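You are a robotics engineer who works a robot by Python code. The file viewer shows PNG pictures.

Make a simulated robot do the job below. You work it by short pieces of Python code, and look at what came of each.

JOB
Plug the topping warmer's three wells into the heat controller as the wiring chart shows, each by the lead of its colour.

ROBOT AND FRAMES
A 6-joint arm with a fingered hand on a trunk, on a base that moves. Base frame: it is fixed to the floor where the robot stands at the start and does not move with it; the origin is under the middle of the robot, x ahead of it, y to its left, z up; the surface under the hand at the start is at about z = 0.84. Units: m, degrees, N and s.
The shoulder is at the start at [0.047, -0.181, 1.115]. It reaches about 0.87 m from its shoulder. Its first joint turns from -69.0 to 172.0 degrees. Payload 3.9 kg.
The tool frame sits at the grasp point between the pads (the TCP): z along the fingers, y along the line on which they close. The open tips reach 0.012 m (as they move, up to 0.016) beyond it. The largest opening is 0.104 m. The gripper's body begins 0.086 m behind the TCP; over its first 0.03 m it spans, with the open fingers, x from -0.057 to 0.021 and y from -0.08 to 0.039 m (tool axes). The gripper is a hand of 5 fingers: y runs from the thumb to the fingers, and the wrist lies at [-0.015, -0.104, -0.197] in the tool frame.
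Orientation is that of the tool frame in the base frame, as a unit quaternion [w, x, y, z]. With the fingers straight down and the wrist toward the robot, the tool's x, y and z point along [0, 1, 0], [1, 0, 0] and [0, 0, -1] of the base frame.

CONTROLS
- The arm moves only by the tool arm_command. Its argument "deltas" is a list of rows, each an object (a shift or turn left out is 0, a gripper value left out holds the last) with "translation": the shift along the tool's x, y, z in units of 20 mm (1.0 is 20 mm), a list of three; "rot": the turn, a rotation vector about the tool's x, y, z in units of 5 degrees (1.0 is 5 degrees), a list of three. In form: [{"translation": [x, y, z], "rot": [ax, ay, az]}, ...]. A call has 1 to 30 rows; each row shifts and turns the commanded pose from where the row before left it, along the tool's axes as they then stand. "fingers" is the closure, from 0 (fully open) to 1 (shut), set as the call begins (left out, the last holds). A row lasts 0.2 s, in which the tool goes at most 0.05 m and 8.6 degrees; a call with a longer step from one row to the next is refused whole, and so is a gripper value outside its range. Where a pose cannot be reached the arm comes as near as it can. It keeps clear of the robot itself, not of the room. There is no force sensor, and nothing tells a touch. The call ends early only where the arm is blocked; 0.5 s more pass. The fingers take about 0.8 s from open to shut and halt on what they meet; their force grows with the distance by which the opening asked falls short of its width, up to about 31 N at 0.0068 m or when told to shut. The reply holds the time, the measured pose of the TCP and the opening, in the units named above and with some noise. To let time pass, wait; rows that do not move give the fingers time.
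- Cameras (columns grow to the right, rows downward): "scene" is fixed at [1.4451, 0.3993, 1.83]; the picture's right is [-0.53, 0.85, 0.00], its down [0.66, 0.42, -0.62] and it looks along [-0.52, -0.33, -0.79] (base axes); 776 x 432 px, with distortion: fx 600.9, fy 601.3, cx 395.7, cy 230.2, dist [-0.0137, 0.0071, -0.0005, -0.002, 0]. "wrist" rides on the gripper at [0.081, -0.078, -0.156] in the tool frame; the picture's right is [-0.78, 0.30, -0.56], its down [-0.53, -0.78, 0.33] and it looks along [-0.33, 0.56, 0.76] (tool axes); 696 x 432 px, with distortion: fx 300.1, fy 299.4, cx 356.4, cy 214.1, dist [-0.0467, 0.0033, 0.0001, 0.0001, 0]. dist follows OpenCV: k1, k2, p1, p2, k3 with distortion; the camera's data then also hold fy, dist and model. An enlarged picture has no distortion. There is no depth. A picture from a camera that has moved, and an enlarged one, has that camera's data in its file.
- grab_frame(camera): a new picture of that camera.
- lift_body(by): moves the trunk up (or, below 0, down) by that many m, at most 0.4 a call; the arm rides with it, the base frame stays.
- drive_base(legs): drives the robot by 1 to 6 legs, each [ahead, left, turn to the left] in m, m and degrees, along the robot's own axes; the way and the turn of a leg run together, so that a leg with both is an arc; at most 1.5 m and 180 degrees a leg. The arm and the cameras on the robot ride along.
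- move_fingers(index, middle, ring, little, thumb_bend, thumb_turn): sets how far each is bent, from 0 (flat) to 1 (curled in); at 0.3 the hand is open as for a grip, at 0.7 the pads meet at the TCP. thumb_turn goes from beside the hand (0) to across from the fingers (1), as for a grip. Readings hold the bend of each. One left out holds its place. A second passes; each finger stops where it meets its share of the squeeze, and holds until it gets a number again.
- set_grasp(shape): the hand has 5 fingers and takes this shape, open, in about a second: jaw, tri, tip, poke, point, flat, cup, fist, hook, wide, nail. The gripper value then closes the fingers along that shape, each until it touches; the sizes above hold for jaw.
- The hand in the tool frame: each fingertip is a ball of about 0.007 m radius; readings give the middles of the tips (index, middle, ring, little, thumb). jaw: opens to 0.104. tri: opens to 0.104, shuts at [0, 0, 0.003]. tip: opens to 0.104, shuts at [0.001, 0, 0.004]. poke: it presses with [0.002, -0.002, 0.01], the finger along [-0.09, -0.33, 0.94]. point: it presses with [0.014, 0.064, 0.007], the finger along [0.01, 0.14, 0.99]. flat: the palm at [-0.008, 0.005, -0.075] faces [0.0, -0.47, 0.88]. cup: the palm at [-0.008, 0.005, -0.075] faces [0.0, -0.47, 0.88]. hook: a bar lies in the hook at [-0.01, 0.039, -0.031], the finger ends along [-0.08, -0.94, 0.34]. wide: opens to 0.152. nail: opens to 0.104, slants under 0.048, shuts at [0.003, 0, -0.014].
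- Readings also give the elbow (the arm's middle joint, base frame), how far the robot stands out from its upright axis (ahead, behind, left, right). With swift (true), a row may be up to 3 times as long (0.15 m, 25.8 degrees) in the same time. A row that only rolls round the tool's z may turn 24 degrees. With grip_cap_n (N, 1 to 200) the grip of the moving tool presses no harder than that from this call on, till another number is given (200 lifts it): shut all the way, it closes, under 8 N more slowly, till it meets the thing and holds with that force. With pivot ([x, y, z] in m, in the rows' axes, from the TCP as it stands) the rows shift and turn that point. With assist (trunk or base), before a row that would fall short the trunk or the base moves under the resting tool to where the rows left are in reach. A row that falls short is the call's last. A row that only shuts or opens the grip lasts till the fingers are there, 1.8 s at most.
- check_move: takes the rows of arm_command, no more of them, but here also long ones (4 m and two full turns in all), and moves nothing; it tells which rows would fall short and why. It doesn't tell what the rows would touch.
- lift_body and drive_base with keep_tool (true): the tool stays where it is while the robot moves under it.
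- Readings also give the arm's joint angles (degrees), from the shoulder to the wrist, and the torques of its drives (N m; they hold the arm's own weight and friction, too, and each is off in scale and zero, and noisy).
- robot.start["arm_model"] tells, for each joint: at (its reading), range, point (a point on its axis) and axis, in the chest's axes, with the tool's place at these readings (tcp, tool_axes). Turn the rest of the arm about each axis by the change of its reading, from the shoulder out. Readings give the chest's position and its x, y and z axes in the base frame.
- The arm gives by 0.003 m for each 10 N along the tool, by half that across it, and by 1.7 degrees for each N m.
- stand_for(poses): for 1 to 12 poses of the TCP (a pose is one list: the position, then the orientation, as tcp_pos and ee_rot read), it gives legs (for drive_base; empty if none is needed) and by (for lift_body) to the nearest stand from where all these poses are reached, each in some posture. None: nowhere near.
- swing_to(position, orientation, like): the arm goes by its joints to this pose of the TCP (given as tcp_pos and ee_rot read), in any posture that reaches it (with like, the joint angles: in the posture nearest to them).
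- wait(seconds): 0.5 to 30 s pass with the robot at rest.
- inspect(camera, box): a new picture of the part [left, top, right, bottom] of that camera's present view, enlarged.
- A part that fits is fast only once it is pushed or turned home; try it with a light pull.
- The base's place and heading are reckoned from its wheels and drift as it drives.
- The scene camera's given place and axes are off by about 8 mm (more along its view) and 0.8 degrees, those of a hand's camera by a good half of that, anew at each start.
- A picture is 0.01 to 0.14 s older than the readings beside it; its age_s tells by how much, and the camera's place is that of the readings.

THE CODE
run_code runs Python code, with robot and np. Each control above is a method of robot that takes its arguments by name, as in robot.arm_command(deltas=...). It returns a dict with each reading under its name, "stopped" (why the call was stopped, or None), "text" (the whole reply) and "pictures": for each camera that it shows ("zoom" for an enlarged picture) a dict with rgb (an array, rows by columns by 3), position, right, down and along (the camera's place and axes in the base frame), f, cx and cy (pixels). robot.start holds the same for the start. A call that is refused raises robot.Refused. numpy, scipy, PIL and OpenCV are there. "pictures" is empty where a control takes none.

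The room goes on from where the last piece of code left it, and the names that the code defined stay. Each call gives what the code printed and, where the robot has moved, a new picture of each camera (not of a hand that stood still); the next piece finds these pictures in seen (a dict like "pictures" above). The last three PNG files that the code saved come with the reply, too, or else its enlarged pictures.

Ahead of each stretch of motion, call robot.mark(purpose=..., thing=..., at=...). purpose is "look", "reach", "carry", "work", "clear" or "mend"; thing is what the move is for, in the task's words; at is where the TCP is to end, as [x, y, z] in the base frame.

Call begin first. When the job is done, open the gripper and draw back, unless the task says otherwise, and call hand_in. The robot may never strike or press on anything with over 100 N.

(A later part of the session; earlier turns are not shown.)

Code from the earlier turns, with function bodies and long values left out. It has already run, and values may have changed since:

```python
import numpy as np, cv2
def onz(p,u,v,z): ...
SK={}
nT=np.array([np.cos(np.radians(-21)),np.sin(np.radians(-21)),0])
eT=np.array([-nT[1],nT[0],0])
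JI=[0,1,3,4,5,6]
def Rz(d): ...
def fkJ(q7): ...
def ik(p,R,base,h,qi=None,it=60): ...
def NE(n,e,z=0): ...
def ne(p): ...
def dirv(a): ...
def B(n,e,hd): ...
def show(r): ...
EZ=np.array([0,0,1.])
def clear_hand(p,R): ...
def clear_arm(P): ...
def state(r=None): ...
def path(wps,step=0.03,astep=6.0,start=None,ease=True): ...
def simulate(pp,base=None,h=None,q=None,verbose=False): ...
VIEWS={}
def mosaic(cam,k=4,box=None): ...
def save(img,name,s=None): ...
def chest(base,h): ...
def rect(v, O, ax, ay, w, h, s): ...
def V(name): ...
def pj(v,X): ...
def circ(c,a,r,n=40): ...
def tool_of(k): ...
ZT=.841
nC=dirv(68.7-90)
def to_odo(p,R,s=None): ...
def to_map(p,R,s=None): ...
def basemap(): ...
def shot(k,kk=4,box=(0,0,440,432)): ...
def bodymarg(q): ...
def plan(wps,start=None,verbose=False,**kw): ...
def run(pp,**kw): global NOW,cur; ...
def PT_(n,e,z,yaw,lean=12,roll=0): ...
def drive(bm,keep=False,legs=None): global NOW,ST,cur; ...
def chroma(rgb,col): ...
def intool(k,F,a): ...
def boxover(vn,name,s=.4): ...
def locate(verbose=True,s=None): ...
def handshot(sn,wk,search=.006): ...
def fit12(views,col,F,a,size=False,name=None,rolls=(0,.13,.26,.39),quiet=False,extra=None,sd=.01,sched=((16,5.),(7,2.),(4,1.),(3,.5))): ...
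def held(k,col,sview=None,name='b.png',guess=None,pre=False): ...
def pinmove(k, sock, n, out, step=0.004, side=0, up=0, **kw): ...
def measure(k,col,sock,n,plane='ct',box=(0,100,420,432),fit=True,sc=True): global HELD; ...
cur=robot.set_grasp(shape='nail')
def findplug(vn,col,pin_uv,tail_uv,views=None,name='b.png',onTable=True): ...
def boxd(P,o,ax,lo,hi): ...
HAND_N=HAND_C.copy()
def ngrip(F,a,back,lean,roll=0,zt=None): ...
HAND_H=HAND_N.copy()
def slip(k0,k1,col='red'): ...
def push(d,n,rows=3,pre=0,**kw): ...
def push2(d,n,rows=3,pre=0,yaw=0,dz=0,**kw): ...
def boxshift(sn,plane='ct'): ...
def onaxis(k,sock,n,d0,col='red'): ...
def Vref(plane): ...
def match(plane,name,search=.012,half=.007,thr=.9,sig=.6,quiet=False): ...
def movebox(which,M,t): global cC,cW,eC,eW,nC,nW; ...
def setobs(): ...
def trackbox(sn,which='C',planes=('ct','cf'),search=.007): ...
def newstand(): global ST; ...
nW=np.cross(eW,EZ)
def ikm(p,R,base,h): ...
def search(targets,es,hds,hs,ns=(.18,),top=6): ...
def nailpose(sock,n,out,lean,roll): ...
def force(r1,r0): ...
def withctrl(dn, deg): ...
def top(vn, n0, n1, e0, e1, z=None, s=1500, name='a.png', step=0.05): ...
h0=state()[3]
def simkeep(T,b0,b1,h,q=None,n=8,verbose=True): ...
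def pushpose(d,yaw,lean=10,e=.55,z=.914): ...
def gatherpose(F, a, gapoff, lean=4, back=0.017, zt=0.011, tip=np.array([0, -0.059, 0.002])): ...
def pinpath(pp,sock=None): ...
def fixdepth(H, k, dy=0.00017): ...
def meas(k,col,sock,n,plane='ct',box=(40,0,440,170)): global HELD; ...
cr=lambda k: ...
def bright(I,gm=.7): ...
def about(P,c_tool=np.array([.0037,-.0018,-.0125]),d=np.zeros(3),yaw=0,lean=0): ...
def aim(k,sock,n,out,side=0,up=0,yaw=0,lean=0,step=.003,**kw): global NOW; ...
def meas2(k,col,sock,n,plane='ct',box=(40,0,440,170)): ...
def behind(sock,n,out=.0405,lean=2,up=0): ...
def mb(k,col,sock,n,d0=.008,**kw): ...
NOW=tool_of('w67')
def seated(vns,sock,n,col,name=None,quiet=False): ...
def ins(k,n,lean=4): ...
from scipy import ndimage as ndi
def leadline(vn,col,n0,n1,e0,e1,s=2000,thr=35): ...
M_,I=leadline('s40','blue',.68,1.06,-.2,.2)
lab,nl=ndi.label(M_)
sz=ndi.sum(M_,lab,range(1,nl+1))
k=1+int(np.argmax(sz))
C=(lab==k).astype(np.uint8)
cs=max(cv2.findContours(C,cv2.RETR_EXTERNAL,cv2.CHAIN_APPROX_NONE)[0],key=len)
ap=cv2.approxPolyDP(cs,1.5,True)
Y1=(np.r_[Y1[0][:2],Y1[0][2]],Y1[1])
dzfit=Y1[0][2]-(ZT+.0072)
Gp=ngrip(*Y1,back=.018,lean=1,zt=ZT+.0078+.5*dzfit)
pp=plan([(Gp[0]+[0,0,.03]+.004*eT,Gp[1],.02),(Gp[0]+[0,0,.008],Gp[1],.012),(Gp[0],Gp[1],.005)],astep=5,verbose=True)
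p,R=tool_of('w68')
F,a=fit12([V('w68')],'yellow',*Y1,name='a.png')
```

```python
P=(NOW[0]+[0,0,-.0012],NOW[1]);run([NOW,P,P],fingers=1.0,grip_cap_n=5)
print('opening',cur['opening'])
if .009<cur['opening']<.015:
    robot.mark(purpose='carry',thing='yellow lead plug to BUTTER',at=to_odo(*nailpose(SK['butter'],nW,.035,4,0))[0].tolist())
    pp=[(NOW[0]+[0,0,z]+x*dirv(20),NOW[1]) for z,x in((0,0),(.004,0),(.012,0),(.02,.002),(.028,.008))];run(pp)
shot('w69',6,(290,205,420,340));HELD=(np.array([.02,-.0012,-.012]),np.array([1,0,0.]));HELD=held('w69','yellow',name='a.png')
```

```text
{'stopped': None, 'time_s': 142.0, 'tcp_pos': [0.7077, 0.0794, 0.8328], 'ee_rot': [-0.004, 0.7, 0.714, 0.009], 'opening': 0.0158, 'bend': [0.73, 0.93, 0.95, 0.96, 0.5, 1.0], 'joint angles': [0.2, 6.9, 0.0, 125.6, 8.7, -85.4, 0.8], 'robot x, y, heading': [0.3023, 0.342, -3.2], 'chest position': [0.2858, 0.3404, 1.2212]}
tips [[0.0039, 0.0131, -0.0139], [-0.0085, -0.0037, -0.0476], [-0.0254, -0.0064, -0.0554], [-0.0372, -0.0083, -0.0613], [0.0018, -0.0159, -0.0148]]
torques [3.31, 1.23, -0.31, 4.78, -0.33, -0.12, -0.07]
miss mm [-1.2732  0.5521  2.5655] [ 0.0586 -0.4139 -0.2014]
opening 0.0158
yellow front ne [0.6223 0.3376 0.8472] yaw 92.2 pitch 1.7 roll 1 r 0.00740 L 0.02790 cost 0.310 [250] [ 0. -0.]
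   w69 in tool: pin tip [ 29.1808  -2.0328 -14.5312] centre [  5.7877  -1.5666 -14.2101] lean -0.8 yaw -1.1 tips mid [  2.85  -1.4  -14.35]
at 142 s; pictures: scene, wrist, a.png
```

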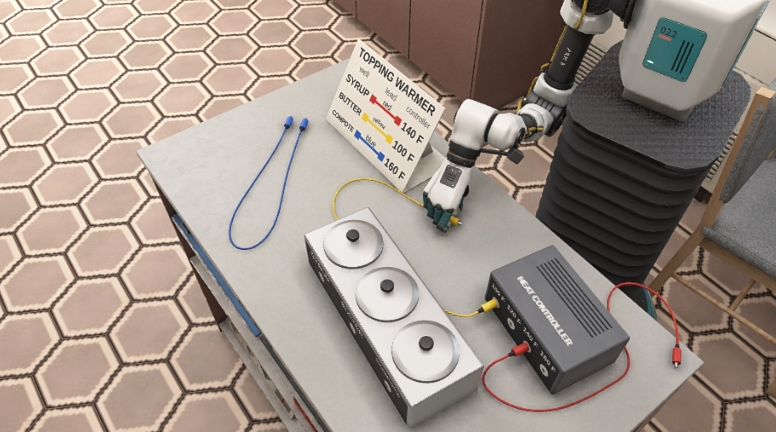

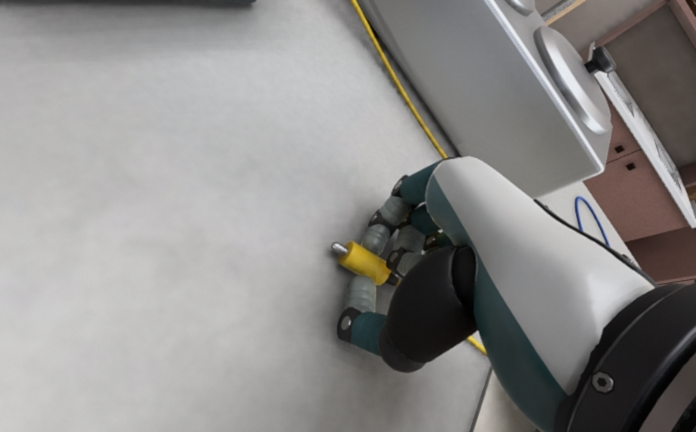

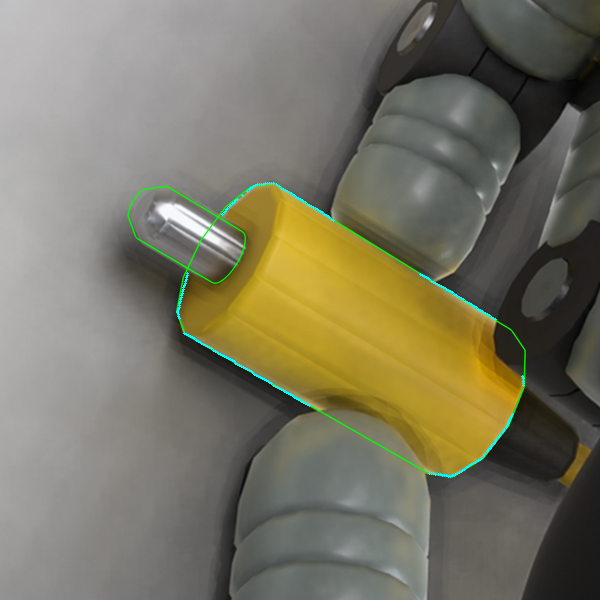

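```python
P=(NOW[0]+[0,0,.001],NOW[1]);run([NOW,P,P])
shot('w70',6,(290,205,420,340));HELD=held('w70','yellow',name='a.png')
```

```text
{'stopped': None, 'time_s': 143.0, 'tcp_pos': [0.7073, 0.0805, 0.8327], 'ee_rot': [-0.004, 0.7, 0.714, 0.008], 'opening': 0.0125, 'bend': [0.74, 0.97, 0.99, 1.0, 0.5, 1.0], 'joint angles': [0.3, 6.8, 0.0, 125.6, 8.6, -85.5, 0.7], 'robot x, y, heading': [0.3023, 0.342, -3.2], 'chest position': [0.2859, 0.3402, 1.2211]}
tips [[0.0026, 0.0125, -0.0153], [-0.0093, -0.0034, -0.0538], [-0.0242, -0.0072, -0.0615], [-0.0351, -0.0078, -0.0653], [0.0033, -0.0141, -0.0162]]
torques [4.01, 1.73, -0.72, 5.84, -0.54, 0.17, -0.06]
miss mm [-1.6715  1.6527  1.4655] [-0.0233 -0.3337 -0.2007]
yellow front ne [0.6229 0.338  0.8469] yaw 92.3 pitch 1.7 roll 0 r 0.00740 L 0.02790 cost 0.262 [263] [ 0. -0.]
   w70 in tool: pin tip [ 28.9824  -1.4503 -14.6333] centre [  5.5894  -0.9586 -14.3425] lean -0.7 yaw -1.2 tips mid [  2.95  -0.8  -15.75]
at 143 s; pictures: scene, wrist, a.png
```

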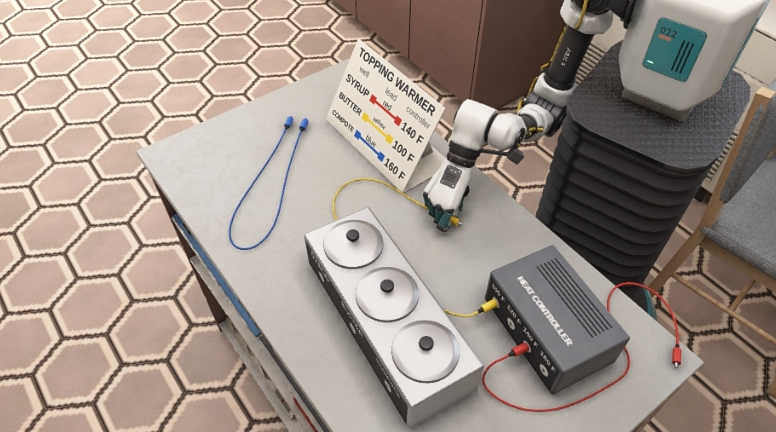

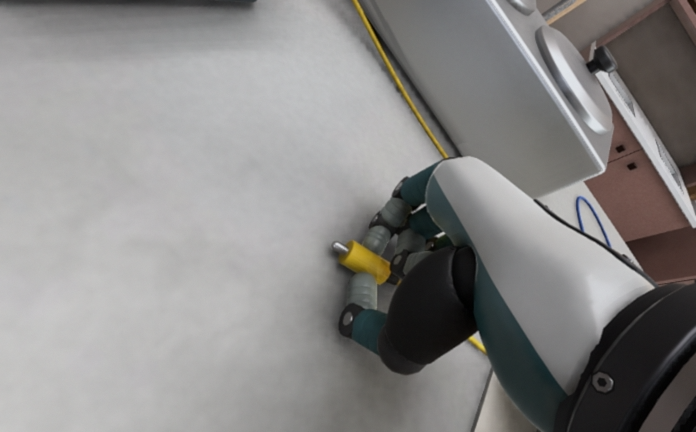

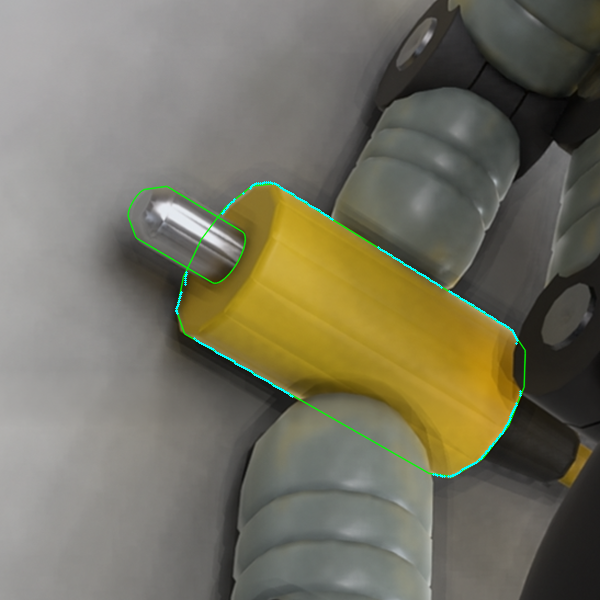

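```python
HAND=HAND_H
def twist(b0,b1,n=8):
    th=b1[2]-b0[2];d=Rz(-b0[2])@np.r_[np.array(b1[:2])-b0[:2],0];k=1 if abs(th)<1e-3 else np.radians(th/2)/np.sin(np.radians(th/2));v=Rz(-th/2)@d*k;out=[]
    for t in np.linspace(0,1,n):
        tt=th*t;kk=1 if abs(tt)<1e-3 else np.sin(np.radians(tt/2))/np.radians(tt/2);p=np.r_[b0[:2],0]+Rz(b0[2])@Rz(tt/2)@v*t*kk;out.append([p[0],p[1],b0[2]+tt])
    return [float(v[0]),float(v[1]),float(th)],out
def tabled(b):
    n_,e_=ne(np.r_[b[:2],0])[:2];return np.hypot(max(.475-n_,n_-1.10,0),max(-.28-e_,e_-.85,0))-.284
def simlegs(q,bs,h,T=None,anchor=None,verbose=True):
    p,R,J,P=fkJ(q);legs=[]
    for b0_,b1_ in zip(bs[:-1],bs[1:]):
        leg,pts=twist(b0_,b1_);legs.append(leg);w=[0,999,(9,''),(9,''),99,9,0,99,0]
        for b in pts:
            if T is None: cp,cR=chest(b,h);W=P@cR.T+cp;Tt=(cp+cR@p,cR@R);e=0;m=99
            else: q,e,m,W=ik(*T,b,h,q);Tt=T
            w=[max(w[0],round(e,4)),min(w[1],round(m)),min(w[2],clear_arm(W)),min(w[3],clear_hand(*Tt)[0]),min(w[4],round(float(bodymarg(q)),1)),min(w[5],round(float(tabled(b)),3)),max(w[6],0 if anchor is None else round(float(np.linalg.norm(Tt[0]-anchor)),3)),min(w[7],round(q[3])),max(w[8],round(q[3]))]
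        if verbose:print('  to',np.round(ne(np.r_[b[:2],0])[:2],2),round(b[2]),'tcp',np.round(ne(Tt[0]),3),round(np.degrees(np.arctan2(Tt[1][1,0],Tt[1][0,0]))),'err,marg,arm,hand,body,table,lead,J4',w,np.round(q[JI]))
    return q,Tt,legs
A100=SK['100']+.04*nC;b0=basemap();q_now=state()[4]
H1=PT_(.80,.30,.93,92,6)
pp=path([(NOW[0]+[0,0,.012],NOW[1],.008),(NOW[0]+[0,0,.035]+.015*dirv(10),NOW[1],.012),PT_(.72,.32,.935,92,3),PT_(.81,.29,.99,92,5)],start=NOW);q=simulate(pp,b0)
for hT in(.16,.22):
    print('h',hT);T=(pp[-1][0]+[0,0,.04],pp[-1][1]);q1=ik(*T,b0,hT,q)[0];print(np.round(q1[JI]))
    bs=[b0,B(.13,.05,-4),B(.11,-.30,14),B(.21,-.56,32),B(.48,-.67,46),B(.75,-.66,58)]
    q2,T2,_=simlegs(q1,bs,hT,None,A100)
    bs=[bs[-1],B(1.10,-.66,90),B(1.37,-.55,118),B(1.47,-.28,138),B(1.45,-.10,140)]
    q3,_,_=simlegs(q2,bs,hT,T2,A100)
```

```text
rows 11 err,marg,arm,hand,dq [0, 16, (-0.024, 'sign', 11), (0.0038, 'table', 11, 0), 7] end q [ 41.  22.  97.  30. -97.   2.]
h 0.16
[ 38.  21.  92.  28. -94.   0.]
  to [0.13 0.05] -4 tcp [ 0.779 -0.089  1.03 ] 91 err,marg,arm,hand,body,table,lead,J4 [0, 99, (0.026, 'sign'), (0.085, 'knobs', 1), 35.6, 0.032, 0.642, 92, 92] [ 38.  21.  92.  28. -94.   0.]
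  to [ 0.11 -0.3 ] 14 tcp [ 0.771 -0.231  1.03 ] 109 err,marg,arm,hand,body,table,lead,J4 [0, 99, (0.058, 'sign'), (0.152, 'sign', 11), 35.6, 0.061, 0.781, 92, 92] [ 38.  21.  92.  28. -94.   0.]
  to [ 0.21 -0.56] 32 tcp [ 0.817 -0.291  1.03 ] 127 err,marg,arm,hand,body,table,lead,J4 [0, 99, (0.186, 'table'), (0.2027, 'table', 11), 35.6, 0.074, 0.842, 92, 92] [ 38.  21.  92.  28. -94.   0.]
  to [ 0.48 -0.67] 46 tcp [ 1.004 -0.262  1.03 ] 141 err,marg,arm,hand,body,table,lead,J4 [0, 99, (0.283, 'table'), (0.2031, 'table', 11), 35.6, 0.084, 0.85, 92, 92] [ 38.  21.  92.  28. -94.   0.]
  to [ 0.75 -0.66] 58 tcp [ 1.177 -0.152  1.03 ] 153 err,marg,arm,hand,body,table,lead,J4 [0, 99, (0.236, 'table'), (0.2027, 'table', 11), 35.6, 0.096, 0.85, 92, 92] [ 38.  21.  92.  28. -94.   0.]
  to [ 1.1  -0.66] 90 tcp [ 1.177 -0.152  1.03 ] 153 err,marg,arm,hand,body,table,lead,J4 [0, 5, (0.186, 'table'), (0.2221, 'table', 11), 5.8, 0.096, 0.823, 92, 125] [  21.   -1.  125.  -14. -110.   19.]
  to [ 1.37 -0.55] 118 tcp [ 1.177 -0.152  1.03 ] 153 err,marg,arm,hand,body,table,lead,J4 [0, -14, (0.186, 'table'), (0.2221, 'table', 11), -21.9, 0.086, 0.823, 99, 125] [ 17. -37. 120. -63. -95.  28.]
  to [ 1.47 -0.28] 138 tcp [ 1.177 -0.152  1.03 ] 153 err,marg,arm,hand,body,table,lead,J4 [np.float64(0.0744), -56, (0.274, 'table'), (0.2221, 'table', 11), -64.3, 0.075, 0.823, 99, 120] [  -9.  -79.  110. -101.  -63.   60.]
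  to [ 1.45 -0.1 ] 140 tcp [ 1.177 -0.152  1.03 ] 153 err,marg,arm,hand,body,table,lead,J4 [np.float64(0.1877), -57, (0.285, 'table'), (0.2221, 'table', 11), -65.2, 0.066, 0.823, 95, 110] [ -11.  -78.   95. -101.  -69.   73.]
h 0.22
[ 33.  20.  89.  27. -86.  -2.]
  to [0.13 0.05] -4 tcp [ 0.779 -0.089  1.03 ] 91 err,marg,arm,hand,body,table,lead,J4 [0, 99, (0.058, 'sign'), (0.085, 'knobs', 1), 34.7, 0.032, 0.642, 89, 89] [ 33.  20.  89.  27. -86.  -2.]
  to [ 0.11 -0.3 ] 14 tcp [ 0.771 -0.231  1.03 ] 109 err,marg,arm,hand,body,table,lead,J4 [0, 99, (0.085, 'sign'), (0.1521, 'sign', 11), 34.7, 0.061, 0.781, 89, 89] [ 33.  20.  89.  27. -86.  -2.]
  to [ 0.21 -0.56] 32 tcp [ 0.817 -0.291  1.03 ] 127 err,marg,arm,hand,body,table,lead,J4 [0, 99, (0.226, 'table'), (0.2027, 'table', 11), 34.7, 0.074, 0.842, 89, 89] [ 33.  20.  89.  27. -86.  -2.]
  to [ 0.48 -0.67] 46 tcp [ 1.004 -0.262  1.03 ] 141 err,marg,arm,hand,body,table,lead,J4 [0, 99, (0.319, 'table'), (0.2031, 'table', 11), 34.7, 0.084, 0.85, 89, 89] [ 33.  20.  89.  27. -86.  -2.]
  to [ 0.75 -0.66] 58 tcp [ 1.177 -0.152  1.03 ] 153 err,marg,arm,hand,body,table,lead,J4 [0, 99, (0.278, 'table'), (0.2027, 'table', 11), 34.7, 0.096, 0.85, 89, 89] [ 33.  20.  89.  27. -86.  -2.]
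  to [ 1.1  -0.66] 90 tcp [ 1.177 -0.152  1.03 ] 153 err,marg,arm,hand,body,table,lead,J4 [0, 16, (0.246, 'table'), (0.2221, 'table', 11), 1.6, 0.096, 0.823, 89, 122] [ 13.  -1. 122. -13. -99.  22.]
  to [ 1.37 -0.55] 118 tcp [ 1.177 -0.152  1.03 ] 153 err,marg,arm,hand,body,table,lead,J4 [0, -12, (0.246, 'table'), (0.2221, 'table', 11), -20.0, 0.086, 0.823, 99, 122] [  9. -35. 117. -59. -87.  34.]
  to [ 1.47 -0.28] 138 tcp [ 1.177 -0.152  1.03 ] 153 err,marg,arm,hand,body,table,lead,J4 [np.float64(0.0555), -63, (0.321, 'table'), (0.2221, 'table', 11), -70.7, 0.075, 0.823, 99, 117] [ -17.  -76.  106. -100.  -58.   68.]
  to [ 1.45 -0.1 ] 140 tcp [ 1.177 -0.152  1.03 ] 153 err,marg,arm,hand,body,table,lead,J4 [np.float64(0.1738), -72, (0.239, 'table'), (0.2221, 'table', 11), -80.3, 0.066, 0.823, 89, 106] [ -54.  -95.   89. -130.  -37.  101.]
at 143 s; pictures: none, as the robot has not moved
```

```python
pp=path([(NOW[0]+[0,0,.012],NOW[1],.008),(NOW[0]+[0,0,.03]+.012*dirv(20),NOW[1],.012),PT_(.735,.355,.895,91,3)],start=NOW);q=simulate(pp,b0)
hT=h0+.12;T=(pp[-1][0]+[0,0,.12],pp[-1][1]);q1=ik(*T,b0,hT,q)[0];print(np.round(q1[JI]))
K1=[b0,B(.04,.17,8)]
q2,_,_=simlegs(q1,K1,hT,T,A100)
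K2=[K1[-1],B(.10,-.25,21),B(.225,-.54,37),B(.48,-.66,56),B(.78,-.67,73)]
q3,T3,_=simlegs(q2,K2,hT,None,A100)
K3=[K2[-1],B(1.10,-.655,102),B(1.36,-.54,124),B(1.46,-.28,140),B(1.45,-.13,145)]
q4,_,_=simlegs(q3,K3,hT,T3,A100)
print('butter');search(ins('butter',nW),(-.3,-.2,-.15,-.1),(125,135,145),(.1,.14),ns=(1.40,1.46),top=6)
```

```text
rows 7 err,marg,arm,hand,dq [np.float64(0.0001), 18, (0.015, 'sign', 0), (0.0038, 'table', 11, 0), 8] end q [ 24.   6. 108.  11. -93.   1.]
[ 23.   6. 105.  11. -91.   0.]
  to [0.04 0.17] 8 tcp [0.735 0.355 1.015] 91 err,marg,arm,hand,body,table,lead,J4 [0, 17, (0.085, 'sign'), (0.1085, 'warmer', 1), 9.2, 0.032, 0.227, 52, 105] [ 52.  -6.  52.  -8. -67.  12.]
  to [ 0.1  -0.25] 21 tcp [0.736 0.087 1.015] 104 err,marg,arm,hand,body,table,lead,J4 [0, 99, (0.107, 'sign'), (0.1033, 'sign', 11), 9.2, 0.091, 0.469, 52, 52] [ 52.  -6.  52.  -8. -67.  12.]
  to [ 0.22 -0.54] 37 tcp [ 0.743 -0.041  1.015] 120 err,marg,arm,hand,body,table,lead,J4 [0, 99, (0.106, 'sign'), (0.111, 'sign', 11), 9.2, 0.059, 0.592, 52, 52] [ 52.  -6.  52.  -8. -67.  12.]
  to [ 0.48 -0.66] 56 tcp [ 0.808 -0.02   1.015] 139 err,marg,arm,hand,body,table,lead,J4 [0, 99, (0.155, 'sign'), (0.1229, 'sign', 11), 9.2, 0.069, 0.592, 52, 52] [ 52.  -6.  52.  -8. -67.  12.]
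  to [ 0.78 -0.67] 73 tcp [0.906 0.038 1.015] 156 err,marg,arm,hand,body,table,lead,J4 [0, 99, (0.226, 'sign'), (0.183, 'sign', 19), 9.2, 0.096, 0.574, 52, 52] [ 52.  -6.  52.  -8. -67.  12.]
  to [ 1.1  -0.66] 102 tcp [0.906 0.038 1.015] 156 err,marg,arm,hand,body,table,lead,J4 [0, 16, (0.258, 'table'), (0.1876, 'table', 11), 8.3, 0.091, 0.539, 49, 52] [ 51.  -7.  49. -26. -71.  43.]
  to [ 1.36 -0.54] 124 tcp [0.906 0.038 1.015] 156 err,marg,arm,hand,body,table,lead,J4 [0, 15, (0.258, 'table'), (0.1876, 'table', 11), 6.5, 0.073, 0.539, 19, 49] [ 65.  -8.  19. -38. -69.  75.]
  to [ 1.46 -0.28] 140 tcp [0.906 0.038 1.015] 156 err,marg,arm,hand,body,table,lead,J4 [0, 2, (0.295, 'table'), (0.1876, 'table', 11), -5.5, 0.062, 0.539, 19, 42] [ 52. -21.  42. -49. -91.  88.]
  to [ 1.45 -0.13] 145 tcp [0.906 0.038 1.015] 156 err,marg,arm,hand,body,table,lead,J4 [0, -9, (0.288, 'table'), (0.1876, 'table', 11), -16.9, 0.066, 0.539, 42, 48] [ 45. -32.  48. -59. -99.  95.]
butter
(np.float64(28.2), 1.4, -0.2, 135, 0.14, [([47, 9, 44, -27, -73, 72], (0.098, 'warmer')), ([52, 8, 34, -29, -66, 76], (0.088, 'warmer')), ([50, 10, 56, -26, -87, 64], (0.186, 'knobs'))])
(np.float64(24.0), 1.46, -0.15, 135, 0.1, [([54, 2, 43, -33, -79, 74], (0.098, 'warmer')), ([59, 1, 33, -34, -73, 79], (0.088, 'warmer')), ([59, 2, 52, -32, -91, 66], (0.186, 'knobs'))])
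(np.float64(23.2), 1.46, -0.2, 145, 0.1, [([50, 17, 46, -22, -79, 73], (0.098, 'warmer')), ([55, 16, 37, -24, -73, 77], (0.088, 'warmer')), ([56, 19, 55, -22, -92, 66], (0.186, 'knobs'))])
(np.float64(22.6), 1.46, -0.15, 145, 0.14, [([43, 12, 48, -26, -79, 78], (0.098, 'warmer')), ([48, 11, 39, -27, -73, 82], (0.088, 'warmer')), ([48, 14, 60, -25, -92, 70], (0.186, 'knobs'))])
(np.float64(22.2), 1.4, -0.15, 135, 0.14, [([40, 5, 56, -30, -80, 72], (0.098, 'warmer')), ([44, 4, 49, -31, -75, 76], (0.088, 'warmer')), ([45, 5, 67, -29, -93, 64], (0.186, 'knobs'))])
(np.float64(21.8), 1.4, -0.2, 135, 0.1, [([47, 9, 55, -26, -81, 68], (0.098, 'warmer')), ([51, 8, 47, -26, -76, 71], (0.088, 'warmer')), ([53, 10, 62, -25, -93, 61], (0.177, 'table'))])
at 143 s; pictures: none, as the robot has not moved
```

```python
K2=[K1[-1],B(.10,-.25,21),B(.225,-.54,37),B(.48,-.66,55),B(.80,-.68,70)]
q3,T3,_=simlegs(q2,K2,hT,None,A100)
K3=[K2[-1],B(1.11,-.66,104),B(1.36,-.53,133)]
q4,_,_=simlegs(q3,K3,hT,T3,A100)
T4=(T3[0]-[0,0,.12],T3[1]);q5=ik(*T4,K3[-1],hT-.12,q4)[0];print(np.round(q5[JI]))
K4=[K3[-1],B(1.44,-.30,133),B(1.43,-.19,134)]
q6,T6,_=simlegs(q5,K4,hT-.12,None,A100)
for T_ in ins('butter',nW):print(np.round(ik(*T_,K4[-1],hT-.12,q6)[0][JI]))
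```

```text
to [ 0.1  -0.25] 21 tcp [0.736 0.087 1.015] 104 err,marg,arm,hand,body,table,lead,J4 [0, 99, (0.107, 'sign'), (0.1033, 'sign', 11), 9.2, 0.091, 0.469, 52, 52] [ 52.  -6.  52.  -8. -67.  12.]
  to [ 0.22 -0.54] 37 tcp [ 0.743 -0.041  1.015] 120 err,marg,arm,hand,body,table,lead,J4 [0, 99, (0.106, 'sign'), (0.111, 'sign', 11), 9.2, 0.059, 0.592, 52, 52] [ 52.  -6.  52.  -8. -67.  12.]
  to [ 0.48 -0.66] 55 tcp [ 0.819 -0.026  1.015] 138 err,marg,arm,hand,body,table,lead,J4 [0, 99, (0.155, 'sign'), (0.1229, 'sign', 11), 9.2, 0.069, 0.592, 52, 52] [ 52.  -6.  52.  -8. -67.  12.]
  to [ 0.8  -0.68] 70 tcp [0.963 0.02  1.015] 153 err,marg,arm,hand,body,table,lead,J4 [0, 99, (0.234, 'sign'), (0.1876, 'table', 11), 9.2, 0.096, 0.581, 52, 52] [ 52.  -6.  52.  -8. -67.  12.]
  to [ 1.11 -0.66] 104 tcp [0.963 0.02  1.015] 153 err,marg,arm,hand,body,table,lead,J4 [0, 17, (0.222, 'table'), (0.1876, 'table', 11), 9.2, 0.096, 0.573, 52, 66] [ 43.  -2.  66. -24. -79.  41.]
  to [ 1.36 -0.53] 133 tcp [0.963 0.02  1.015] 153 err,marg,arm,hand,body,table,lead,J4 [0, 21, (0.221, 'table'), (0.1876, 'table', 11), 13.0, 0.074, 0.573, 66, 66] [ 41.  -0.  66. -34. -91.  65.]
[ 42.  -0.  71. -34. -92.  64.]
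  to [ 1.44 -0.3 ] 133 tcp [1.043 0.25  0.895] 153 err,marg,arm,hand,body,table,lead,J4 [0, 99, (0.125, 'table'), (0.0676, 'table', 11), 14.9, 0.044, 0.557, 71, 71] [ 42.  -0.  71. -34. -92.  64.]
  to [ 1.43 -0.19] 134 tcp [1.023 0.353 0.895] 154 err,marg,arm,hand,body,table,lead,J4 [0, 99, (0.144, 'warmer'), (0.0655, 'warmer', 0), 14.9, 0.046, 0.409, 71, 71] [ 42.  -0.  71. -34. -92.  64.]
[ 53.   6.  43. -30. -77.  71.]
[ 58.   5.  33. -31. -70.  76.]
[ 58.   6.  53. -29. -89.  64.]
at 143 s; pictures: none, as the robot has not moved
```

```python
robot.mark(purpose='carry',thing='yellow lead plug to BUTTER',at=to_odo(*nailpose(SK['butter'],nW,.035,4,0))[0].tolist())
pp=plan([(NOW[0]+[0,0,.004],NOW[1],.004),(NOW[0]+[0,0,.014],NOW[1],.008),(NOW[0]+[0,0,.03]+.012*dirv(20),NOW[1],.012),PT_(.735,.355,.895,91,3)]);run(pp)
shot('w71',6,(290,205,420,340));HELD=held('w71','yellow',name='a.png')
```

```text
rows 8 err,marg,arm,hand,dq [np.float64(0.0001), 17, (0.015, 'sign', 0), (0.0038, 'table', 11, 0), 7] end q [ 24.   6. 108.  11. -93.   1.]
check: every row is in reach
{'stopped': None, 'time_s': 145.1, 'tcp_pos': [0.8162, 0.0744, 0.8933], 'ee_rot': [-0.017, 0.699, 0.715, 0.019], 'opening': 0.0109, 'bend': [0.74, 1.0, 1.0, 1.0, 0.5, 1.0], 'joint angles': [23.2, 5.7, 0.0, 109.5, 10.4, -92.7, 0.2], 'robot x, y, heading': [0.3023, 0.342, -3.2], 'chest position': [0.2899, 0.3398, 1.2207]}
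tips [[0.0038, 0.0117, -0.0137], [-0.0086, -0.0021, -0.0573], [-0.0247, -0.0059, -0.0636], [-0.0376, -0.0055, -0.0697], [0.0033, -0.0141, -0.0162]]
torques [9.38, 1.68, -0.43, 7.21, -0.75, 0.7, -0.02]
miss mm [-0.8402 -0.622  -1.6963] [-0.0807 -0.196   0.2032]
yellow front ne [0.7264 0.3729 0.9075] yaw 93.6 pitch 7.2 roll 29 r 0.00740 L 0.02790 cost 0.214 [303] [ 0. -0.]
   w71 in tool: pin tip [ 28.7841  -1.8922 -15.1341] centre [  5.4668  -0.9545 -13.4062] lean -4.2 yaw -2.3 tips mid [  3.55  -1.2  -14.95]
at 145 s; pictures: scene, wrist, a.png
```

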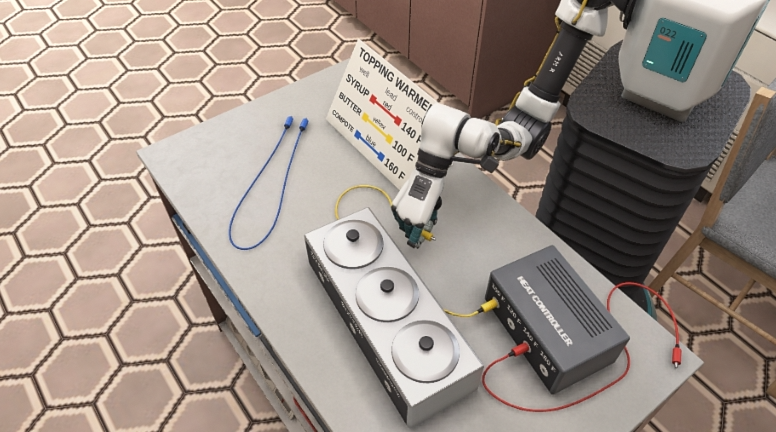

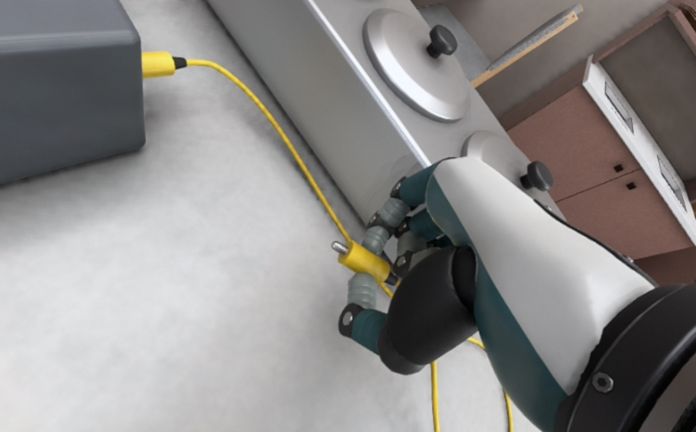

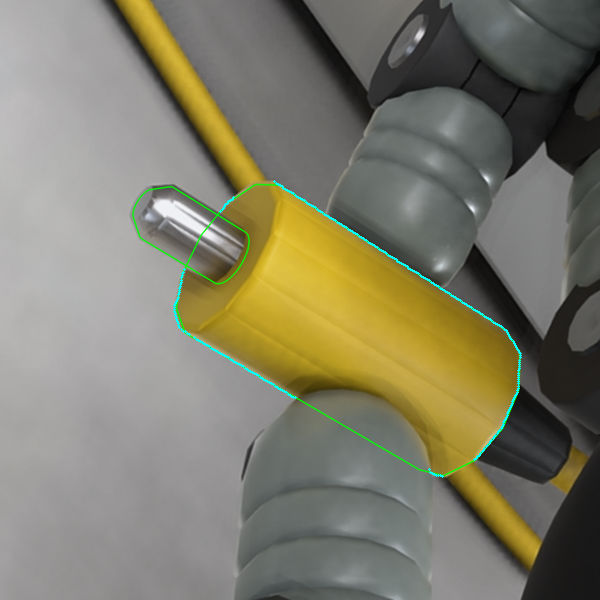

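```python
shot('w71b',6,(100,30,216,102));handshot('s71','w71',search=.004);locate();VIEWS['s71c']=mosaic('scene',6,(440,285,569,375));seated(['s71c','w71b'],SK['100'],nC,'yellow','b.png')
run([NOW,NOW],fingers=1.0,grip_cap_n=8)
cur=robot.lift_body(by=.12);show(cur);print(cur['text'][:200]);NOW=(NOW[0]+[0,0,.12],NOW[1]);print(ne(to_map(*state()[:2])[0]))
shot('w72',6,(290,205,420,340));H=held('w72','yellow',name='a.png')
```

```text
{'s67': [0.1, 0.2, 0.2, 0.0], 's71': [0.1, 0.1, 0.2, 0.1]} stand [-3.33, -8.21, 0.05, -0.0, 0.0, -0.25] noise [0.47, 0.23, -0.36, -0.02, 0.05, 0.0]
yellow gap mm 0.57 yaw -1.5 pitch 4.2 off [-0.29 -0.39] cost 0.20 [121, 84]
{'stopped': None, 'time_s': 146.0, 'tcp_pos': [0.8157, 0.0745, 0.8929], 'ee_rot': [-0.015, 0.699, 0.714, 0.019], 'opening': 0.0101, 'bend': [0.74, 1.0, 1.0, 1.0, 0.5, 1.0], 'joint angles': [23.1, 5.6, 0.0, 109.6, 10.3, -92.5, 0.2], 'robot x, y, heading': [0.3023, 0.342, -3.2], 'chest position': [0.2894, 0.3399, 1.2207]}
tips [[0.0036, 0.0103, -0.0143], [-0.0083, -0.002, -0.0583], [-0.025, -0.0041, -0.0647], [-0.0377, -0.0046, -0.0712], [0.0018, -0.014, -0.0151]]
torques [9.1, 0.7, -0.28, 7.27, -0.65, 0.67, -0.06]
miss mm [-2.0235 -1.3588 -2.0357] [-0.2434 -0.3573 -0.046 ]
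{'stopped': None, 'time_s': 148.1, 'tcp_pos': [0.8153, 0.0761, 1.0121], 'ee_rot': [-0.016, 0.699, 0.715, 0.019], 'opening': 0.01, 'bend': [0.74, 1.0, 1.0, 1.0, 0.5, 1.0], 'joint angles': [22.0, 5.2, 0.0, 106.4, 9.9, -91.1, -0.4], 'robot x, y, heading': [0.3023, 0.342, -3.2], 'chest position': [0.276, 0.3414, 1.3413]}
tips [[0.0036, 0.0103, -0.0143], [-0.0083, -0.002, -0.0583], [-0.025, -0.0041, -0.0647], [-0.0377, -0.0046, -0.0712], [0.0018, -0.014, -0.0151]]
time_s: 148.1
tcp_pos: [0.8153, 0.0761, 1.0121]
ee_rot: [-0.016, 0.699, 0.715, 0.019]
opening: 0.01
shape: nail
bend: [0.74, 1.0, 1.0, 1.0, 0.5, 1.0]
fingertips: [[0.0036, 0.0103, -0.0143], [-0.0083, 
[0.7327 0.3544 1.0122]
yellow front ne [0.7251 0.3704 1.0268] yaw 93.4 pitch 5.5 roll 28 r 0.00740 L 0.02790 cost 0.227 [326] [ 0. -0.]
   w72 in tool: pin tip [ 28.7213  -2.5726 -14.7198] centre [  5.368   -1.5681 -13.6366] lean -2.7 yaw -2.5 tips mid [  2.7   -1.85 -14.7 ]
at 148 s; pictures: scene, wrist, b.png, a.png
```

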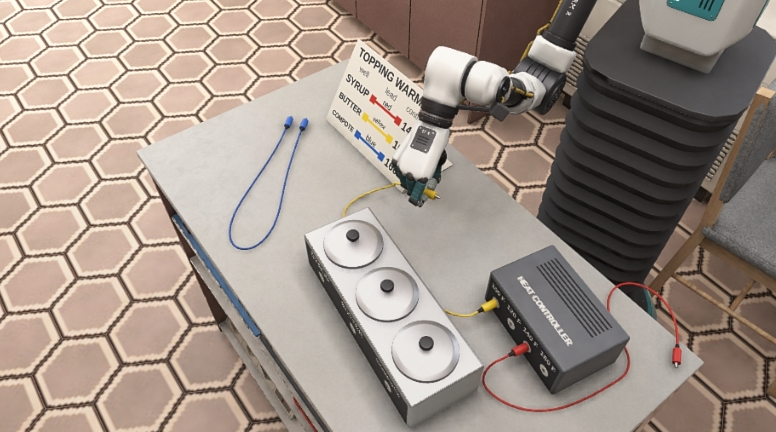

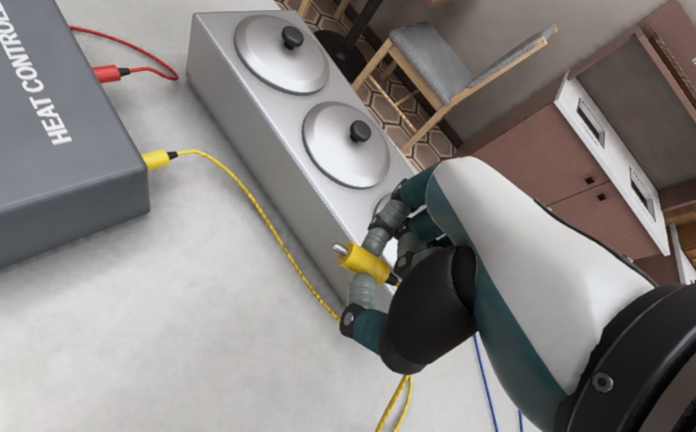

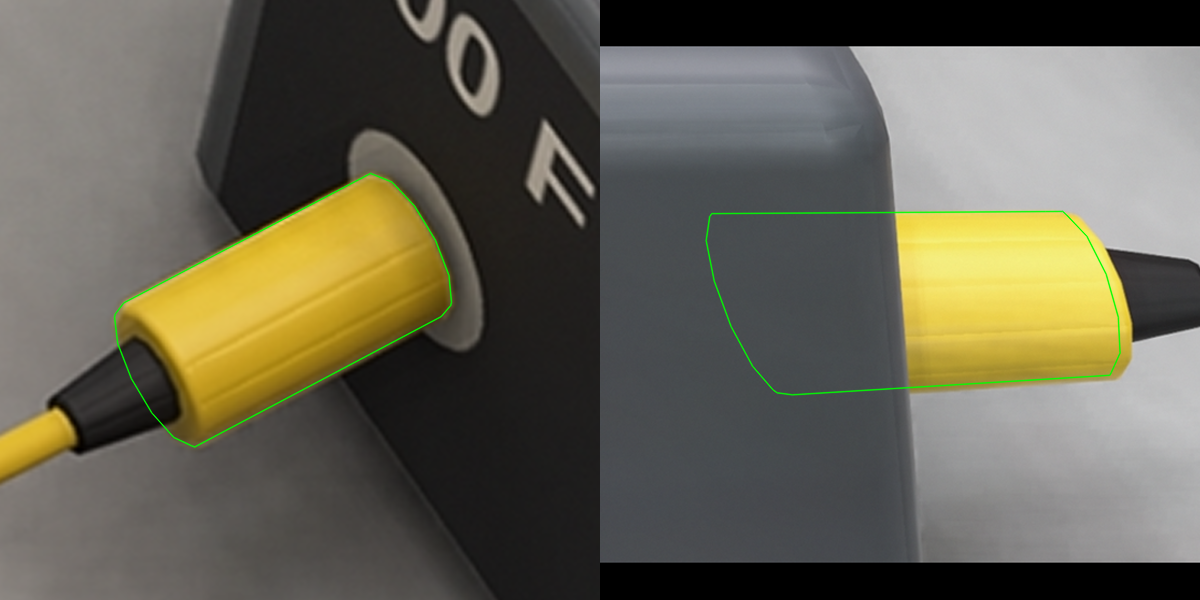

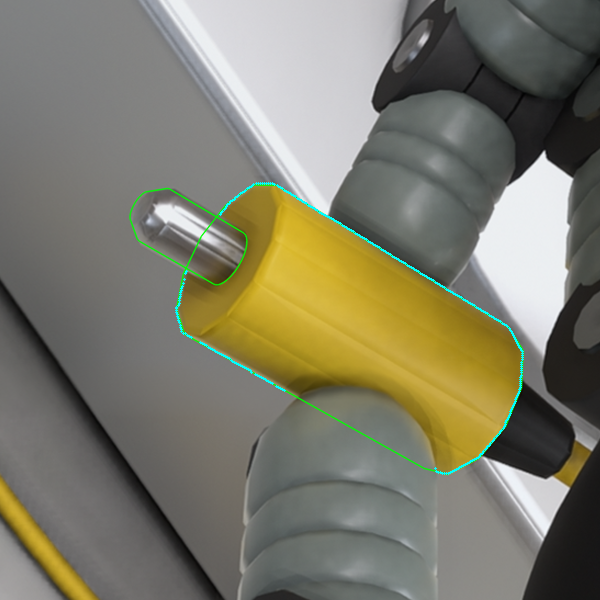

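```python
def route(bs,keep=False):
    pts=[basemap()]+list(bs);drive(None,keep=keep,legs=[twist(a,b)[0] for a,b in zip(pts[:-1],pts[1:])])
HELD=H;NOW=to_map(*state()[:2])
route(K1[1:],keep=True)
print(cur['stopped'],cur['opening'])
```

```text
legs [[-0.209 -0.184 11.453]]
{'stopped': None, 'time_s': 154.8, 'tcp_pos': [0.8153, 0.0803, 1.0132], 'ee_rot': [-0.017, 0.696, 0.718, 0.02], 'opening': 0.01, 'bend': [0.74, 1.0, 1.0, 1.0, 0.5, 1.0], 'joint angles': [50.5, -6.3, 0.0, 54.6, -8.9, -67.9, 12.1], 'robot x, y, heading': [0.1052, 0.1475, 8.6], 'chest position': [0.0742, 0.1393, 1.3422]}
tips [[0.0036, 0.0103, -0.0143], [-0.0083, -0.002, -0.0583], [-0.025, -0.0041, -0.0647], [-0.0377, -0.0046, -0.0712], [0.0018, -0.014, -0.0151]]
[]
base ne [0.0433 0.1695 0.    ] 8.346855924285434 tcp ne [0.7327 0.3544 1.0122] reading [0.7312 0.3583 1.0133]
None 0.01
at 155 s; pictures: scene, wrist
```

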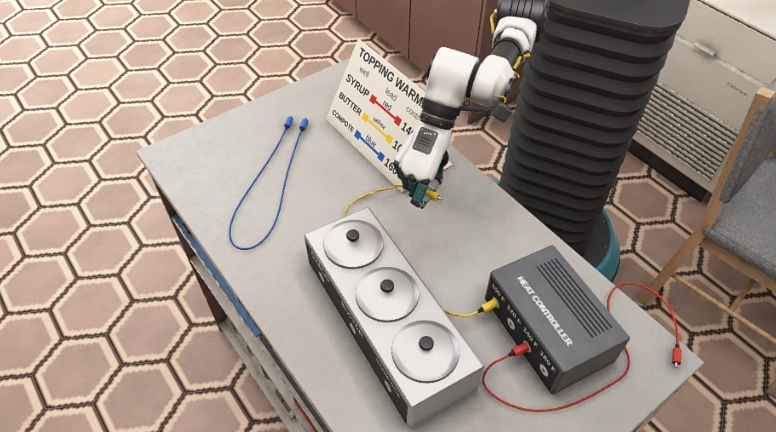

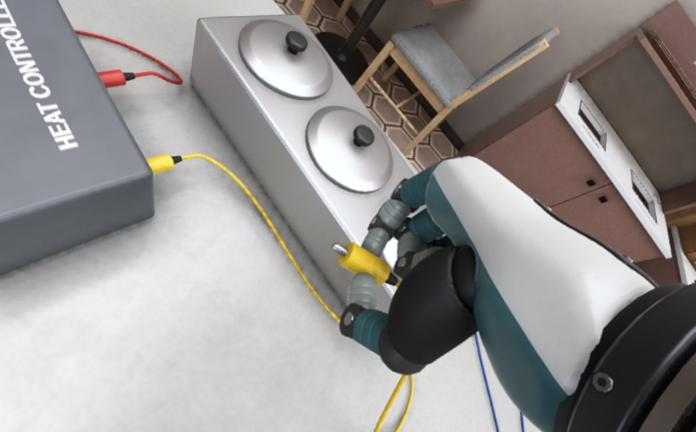

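```python
shot('w73',3,(0,0,440,300));match('ct','w73',search=.012,half=.007,thr=.88);handshot('s73','w73',search=.01);locate();NOW=tool_of('w73');print(ne(np.r_[basemap()[:2],0]),basemap()[2])
VIEWS['s73b']=mosaic('scene',2);v=V('s73b');I=v['rgb'].copy()
pts=[basemap()]+K2[1:]+K3[1:]+K4[1:]
for a_,b_ in zip(pts[:-1],pts[1:]):
    for b in twist(a_,b_,3)[1]:
        C=circ(np.r_[b[:2],0.0],EZ,.30);cv2.polylines(I,[pj(v,C).astype(np.int32)],True,(0,200,0),1,cv2.LINE_AA)
save(I,'a.png')
```

```text
ct w73 22 of 24 shift mm [-3.2 -4.1]
{'w73': (22, 0.34), 's73': [0.1, 0.2, 0.2, 0.2]} stand [1.68, -7.19, -0.33, 0.02, -0.02, -0.52] noise [-0.33, 0.21, 0.52, 0.07, 0.01, 0.05]
[0.0458 0.1759 0.    ] 8.076280364754385
at 155 s; pictures: a.png
```

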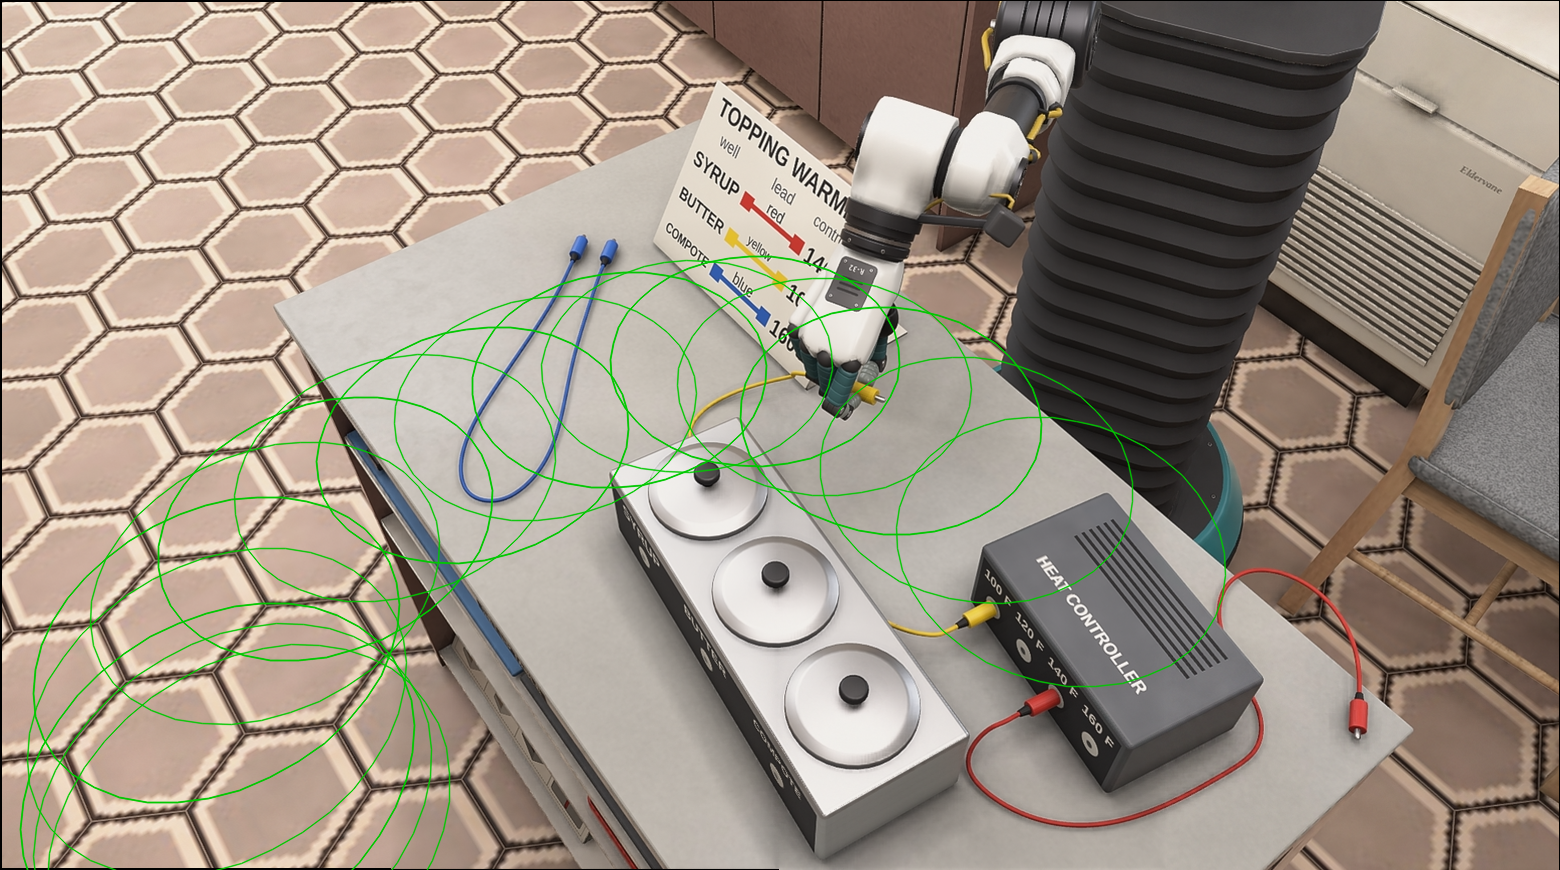

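```python
simlegs(state()[4],[basemap()]+K2[1:],state()[3],None,A100)
route(K2[1:])
print(cur['stopped'],cur['opening'])
```

```text
to [ 0.1  -0.25] 21 tcp [0.731 0.086 1.019] 104 err,marg,arm,hand,body,table,lead,J4 [0, 99, (0.107, 'sign'), (0.1031, 'sign', 11), 8.7, 0.091, 0.47, 55, 55] [ 50.  -6.  55.  -9. -68.  12.]
  to [ 0.22 -0.54] 37 tcp [ 0.739 -0.043  1.019] 120 err,marg,arm,hand,body,table,lead,J4 [0, 99, (0.106, 'sign'), (0.1088, 'sign', 11), 8.7, 0.059, 0.594, 55, 55] [ 50.  -6.  55.  -9. -68.  12.]
  to [ 0.48 -0.66] 55 tcp [ 0.815 -0.028  1.019] 138 err,marg,arm,hand,body,table,lead,J4 [0, 99, (0.155, 'sign'), (0.1209, 'sign', 11), 8.7, 0.069, 0.594, 55, 55] [ 50.  -6.  55.  -9. -68.  12.]
  to [ 0.8  -0.68] 70 tcp [0.96  0.017 1.019] 153 err,marg,arm,hand,body,table,lead,J4 [0, 99, (0.232, 'sign'), (0.1886, 'sign', 19), 8.7, 0.096, 0.584, 55, 55] [ 50.  -6.  55.  -9. -68.  12.]
legs [[-0.204 -0.379 12.924]
 [-0.142 -0.283 16.   ]
 [-0.011 -0.283 18.   ]
 [ 0.016 -0.321 15.   ]]
{'stopped': None, 'time_s': 165.2, 'tcp_pos': [0.9032, -0.3256, 1.013], 'ee_rot': [-0.024, 0.222, 0.975, 0.009], 'opening': 0.0097, 'bend': [0.74, 1.0, 1.0, 1.0, 0.5, 1.0], 'joint angles': [50.4, -6.3, 0.0, 54.7, -8.9, -68.0, 12.1], 'robot x, y, heading': [0.5172, -0.9304, 71.5], 'chest position': [0.5111, -0.9555, 1.3417]}
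tips [[0.004, 0.0111, -0.0135], [-0.0083, -0.002, -0.0583], [-0.025, -0.0041, -0.0647], [-0.0377, -0.0046, -0.0712], [0.0032, -0.0142, -0.0144]]
[]
base ne [ 0.8089 -0.6897  0.    ] 70.97628583941304 tcp ne [0.959  0.0077 1.0128] reading [0.9587 0.0115 1.0125]
None 0.0097
at 165 s; pictures: scene, wrist
```

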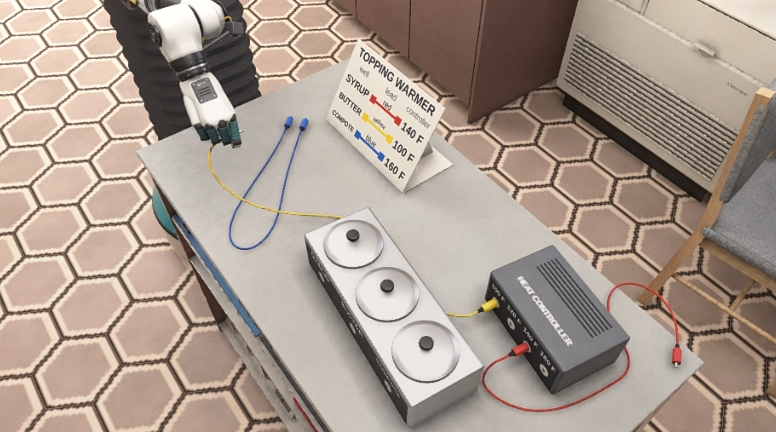

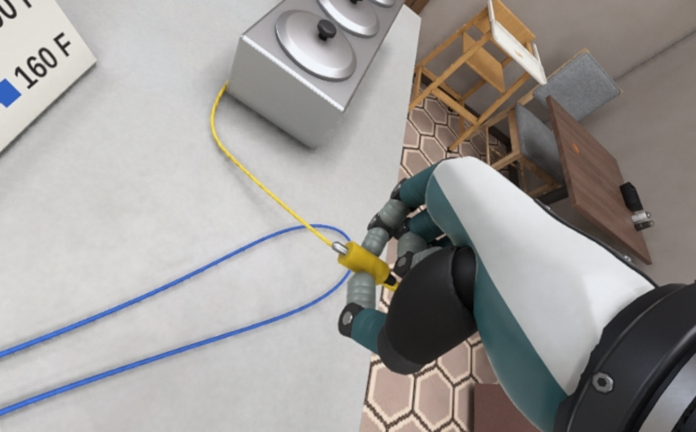

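```python
shot('w74',3,(0,0,696,432));match('sg','w74',search=.025,half=.01,thr=.85);I=None
try: handshot('s74','w74',search=.025)
except Exception as ex: print(ex)
locate();NOW=tool_of('w74');print(ne(np.r_[basemap()[:2],0]),basemap()[2],ne(NOW[0]))
v=V('w74');boxover('w74','a.png',.6)
full=VIEWS['w74']['full']
def floorpt(k,u,w,z=0):
    v=V(k);f=dict(VIEWS[k]['full']);f.update(position=v['position'],right=v['right'],down=v['down'],along=v['along']);return ne(onz(f,u,w,z))
print('brown corner',floorpt('w74',476,384),'highchair feet',floorpt('w74',411,108),floorpt('w74',449,152),'chair',floorpt('w74',490,163))
shot('w74b',6,(290,205,420,340));H=held('w74b','yellow',name='b.png',pre=True)
```

```text
sg w74 6 of 7 shift mm [-10.2   8.2]
{'w74': (6, 0.39), 's74': [0.2, 0.3, 0.3, 0.2]} stand [4.93, 5.12, 0.15, -0.01, 0.01, -1.42] noise [0.16, -0.16, -0.2, 0.03, -0.02, 0.06]
[ 0.787  -0.6786  0.    ] 70.07774311409196 [0.9497 0.0221 1.0125]
brown corner [2.2732 0.1385 0.    ] highchair feet [1.6152 1.7647 0.    ] [1.9958 1.5912 0.    ] chair [2.4506 1.7835 0.    ]
yellow front [ 0.8765 -0.3126  1.0284] ne [0.9303 0.0223 1.0284] yaw 152.8 pitch 4.0 r 0.0073 L 0.0278
yellow front ne [0.9308 0.0223 1.0281] yaw 154.4 pitch 7.7 roll 26 r 0.00740 L 0.02790 cost 0.227 [324] [ 0. -0.]
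   w74b in tool: pin tip [ 28.9618  -2.0339 -15.3905] centre [  5.6502  -1.4345 -13.4484] lean -4.8 yaw -1.5 tips mid [  3.6   -1.55 -13.95]
at 166 s; pictures: a.png, b.png
```

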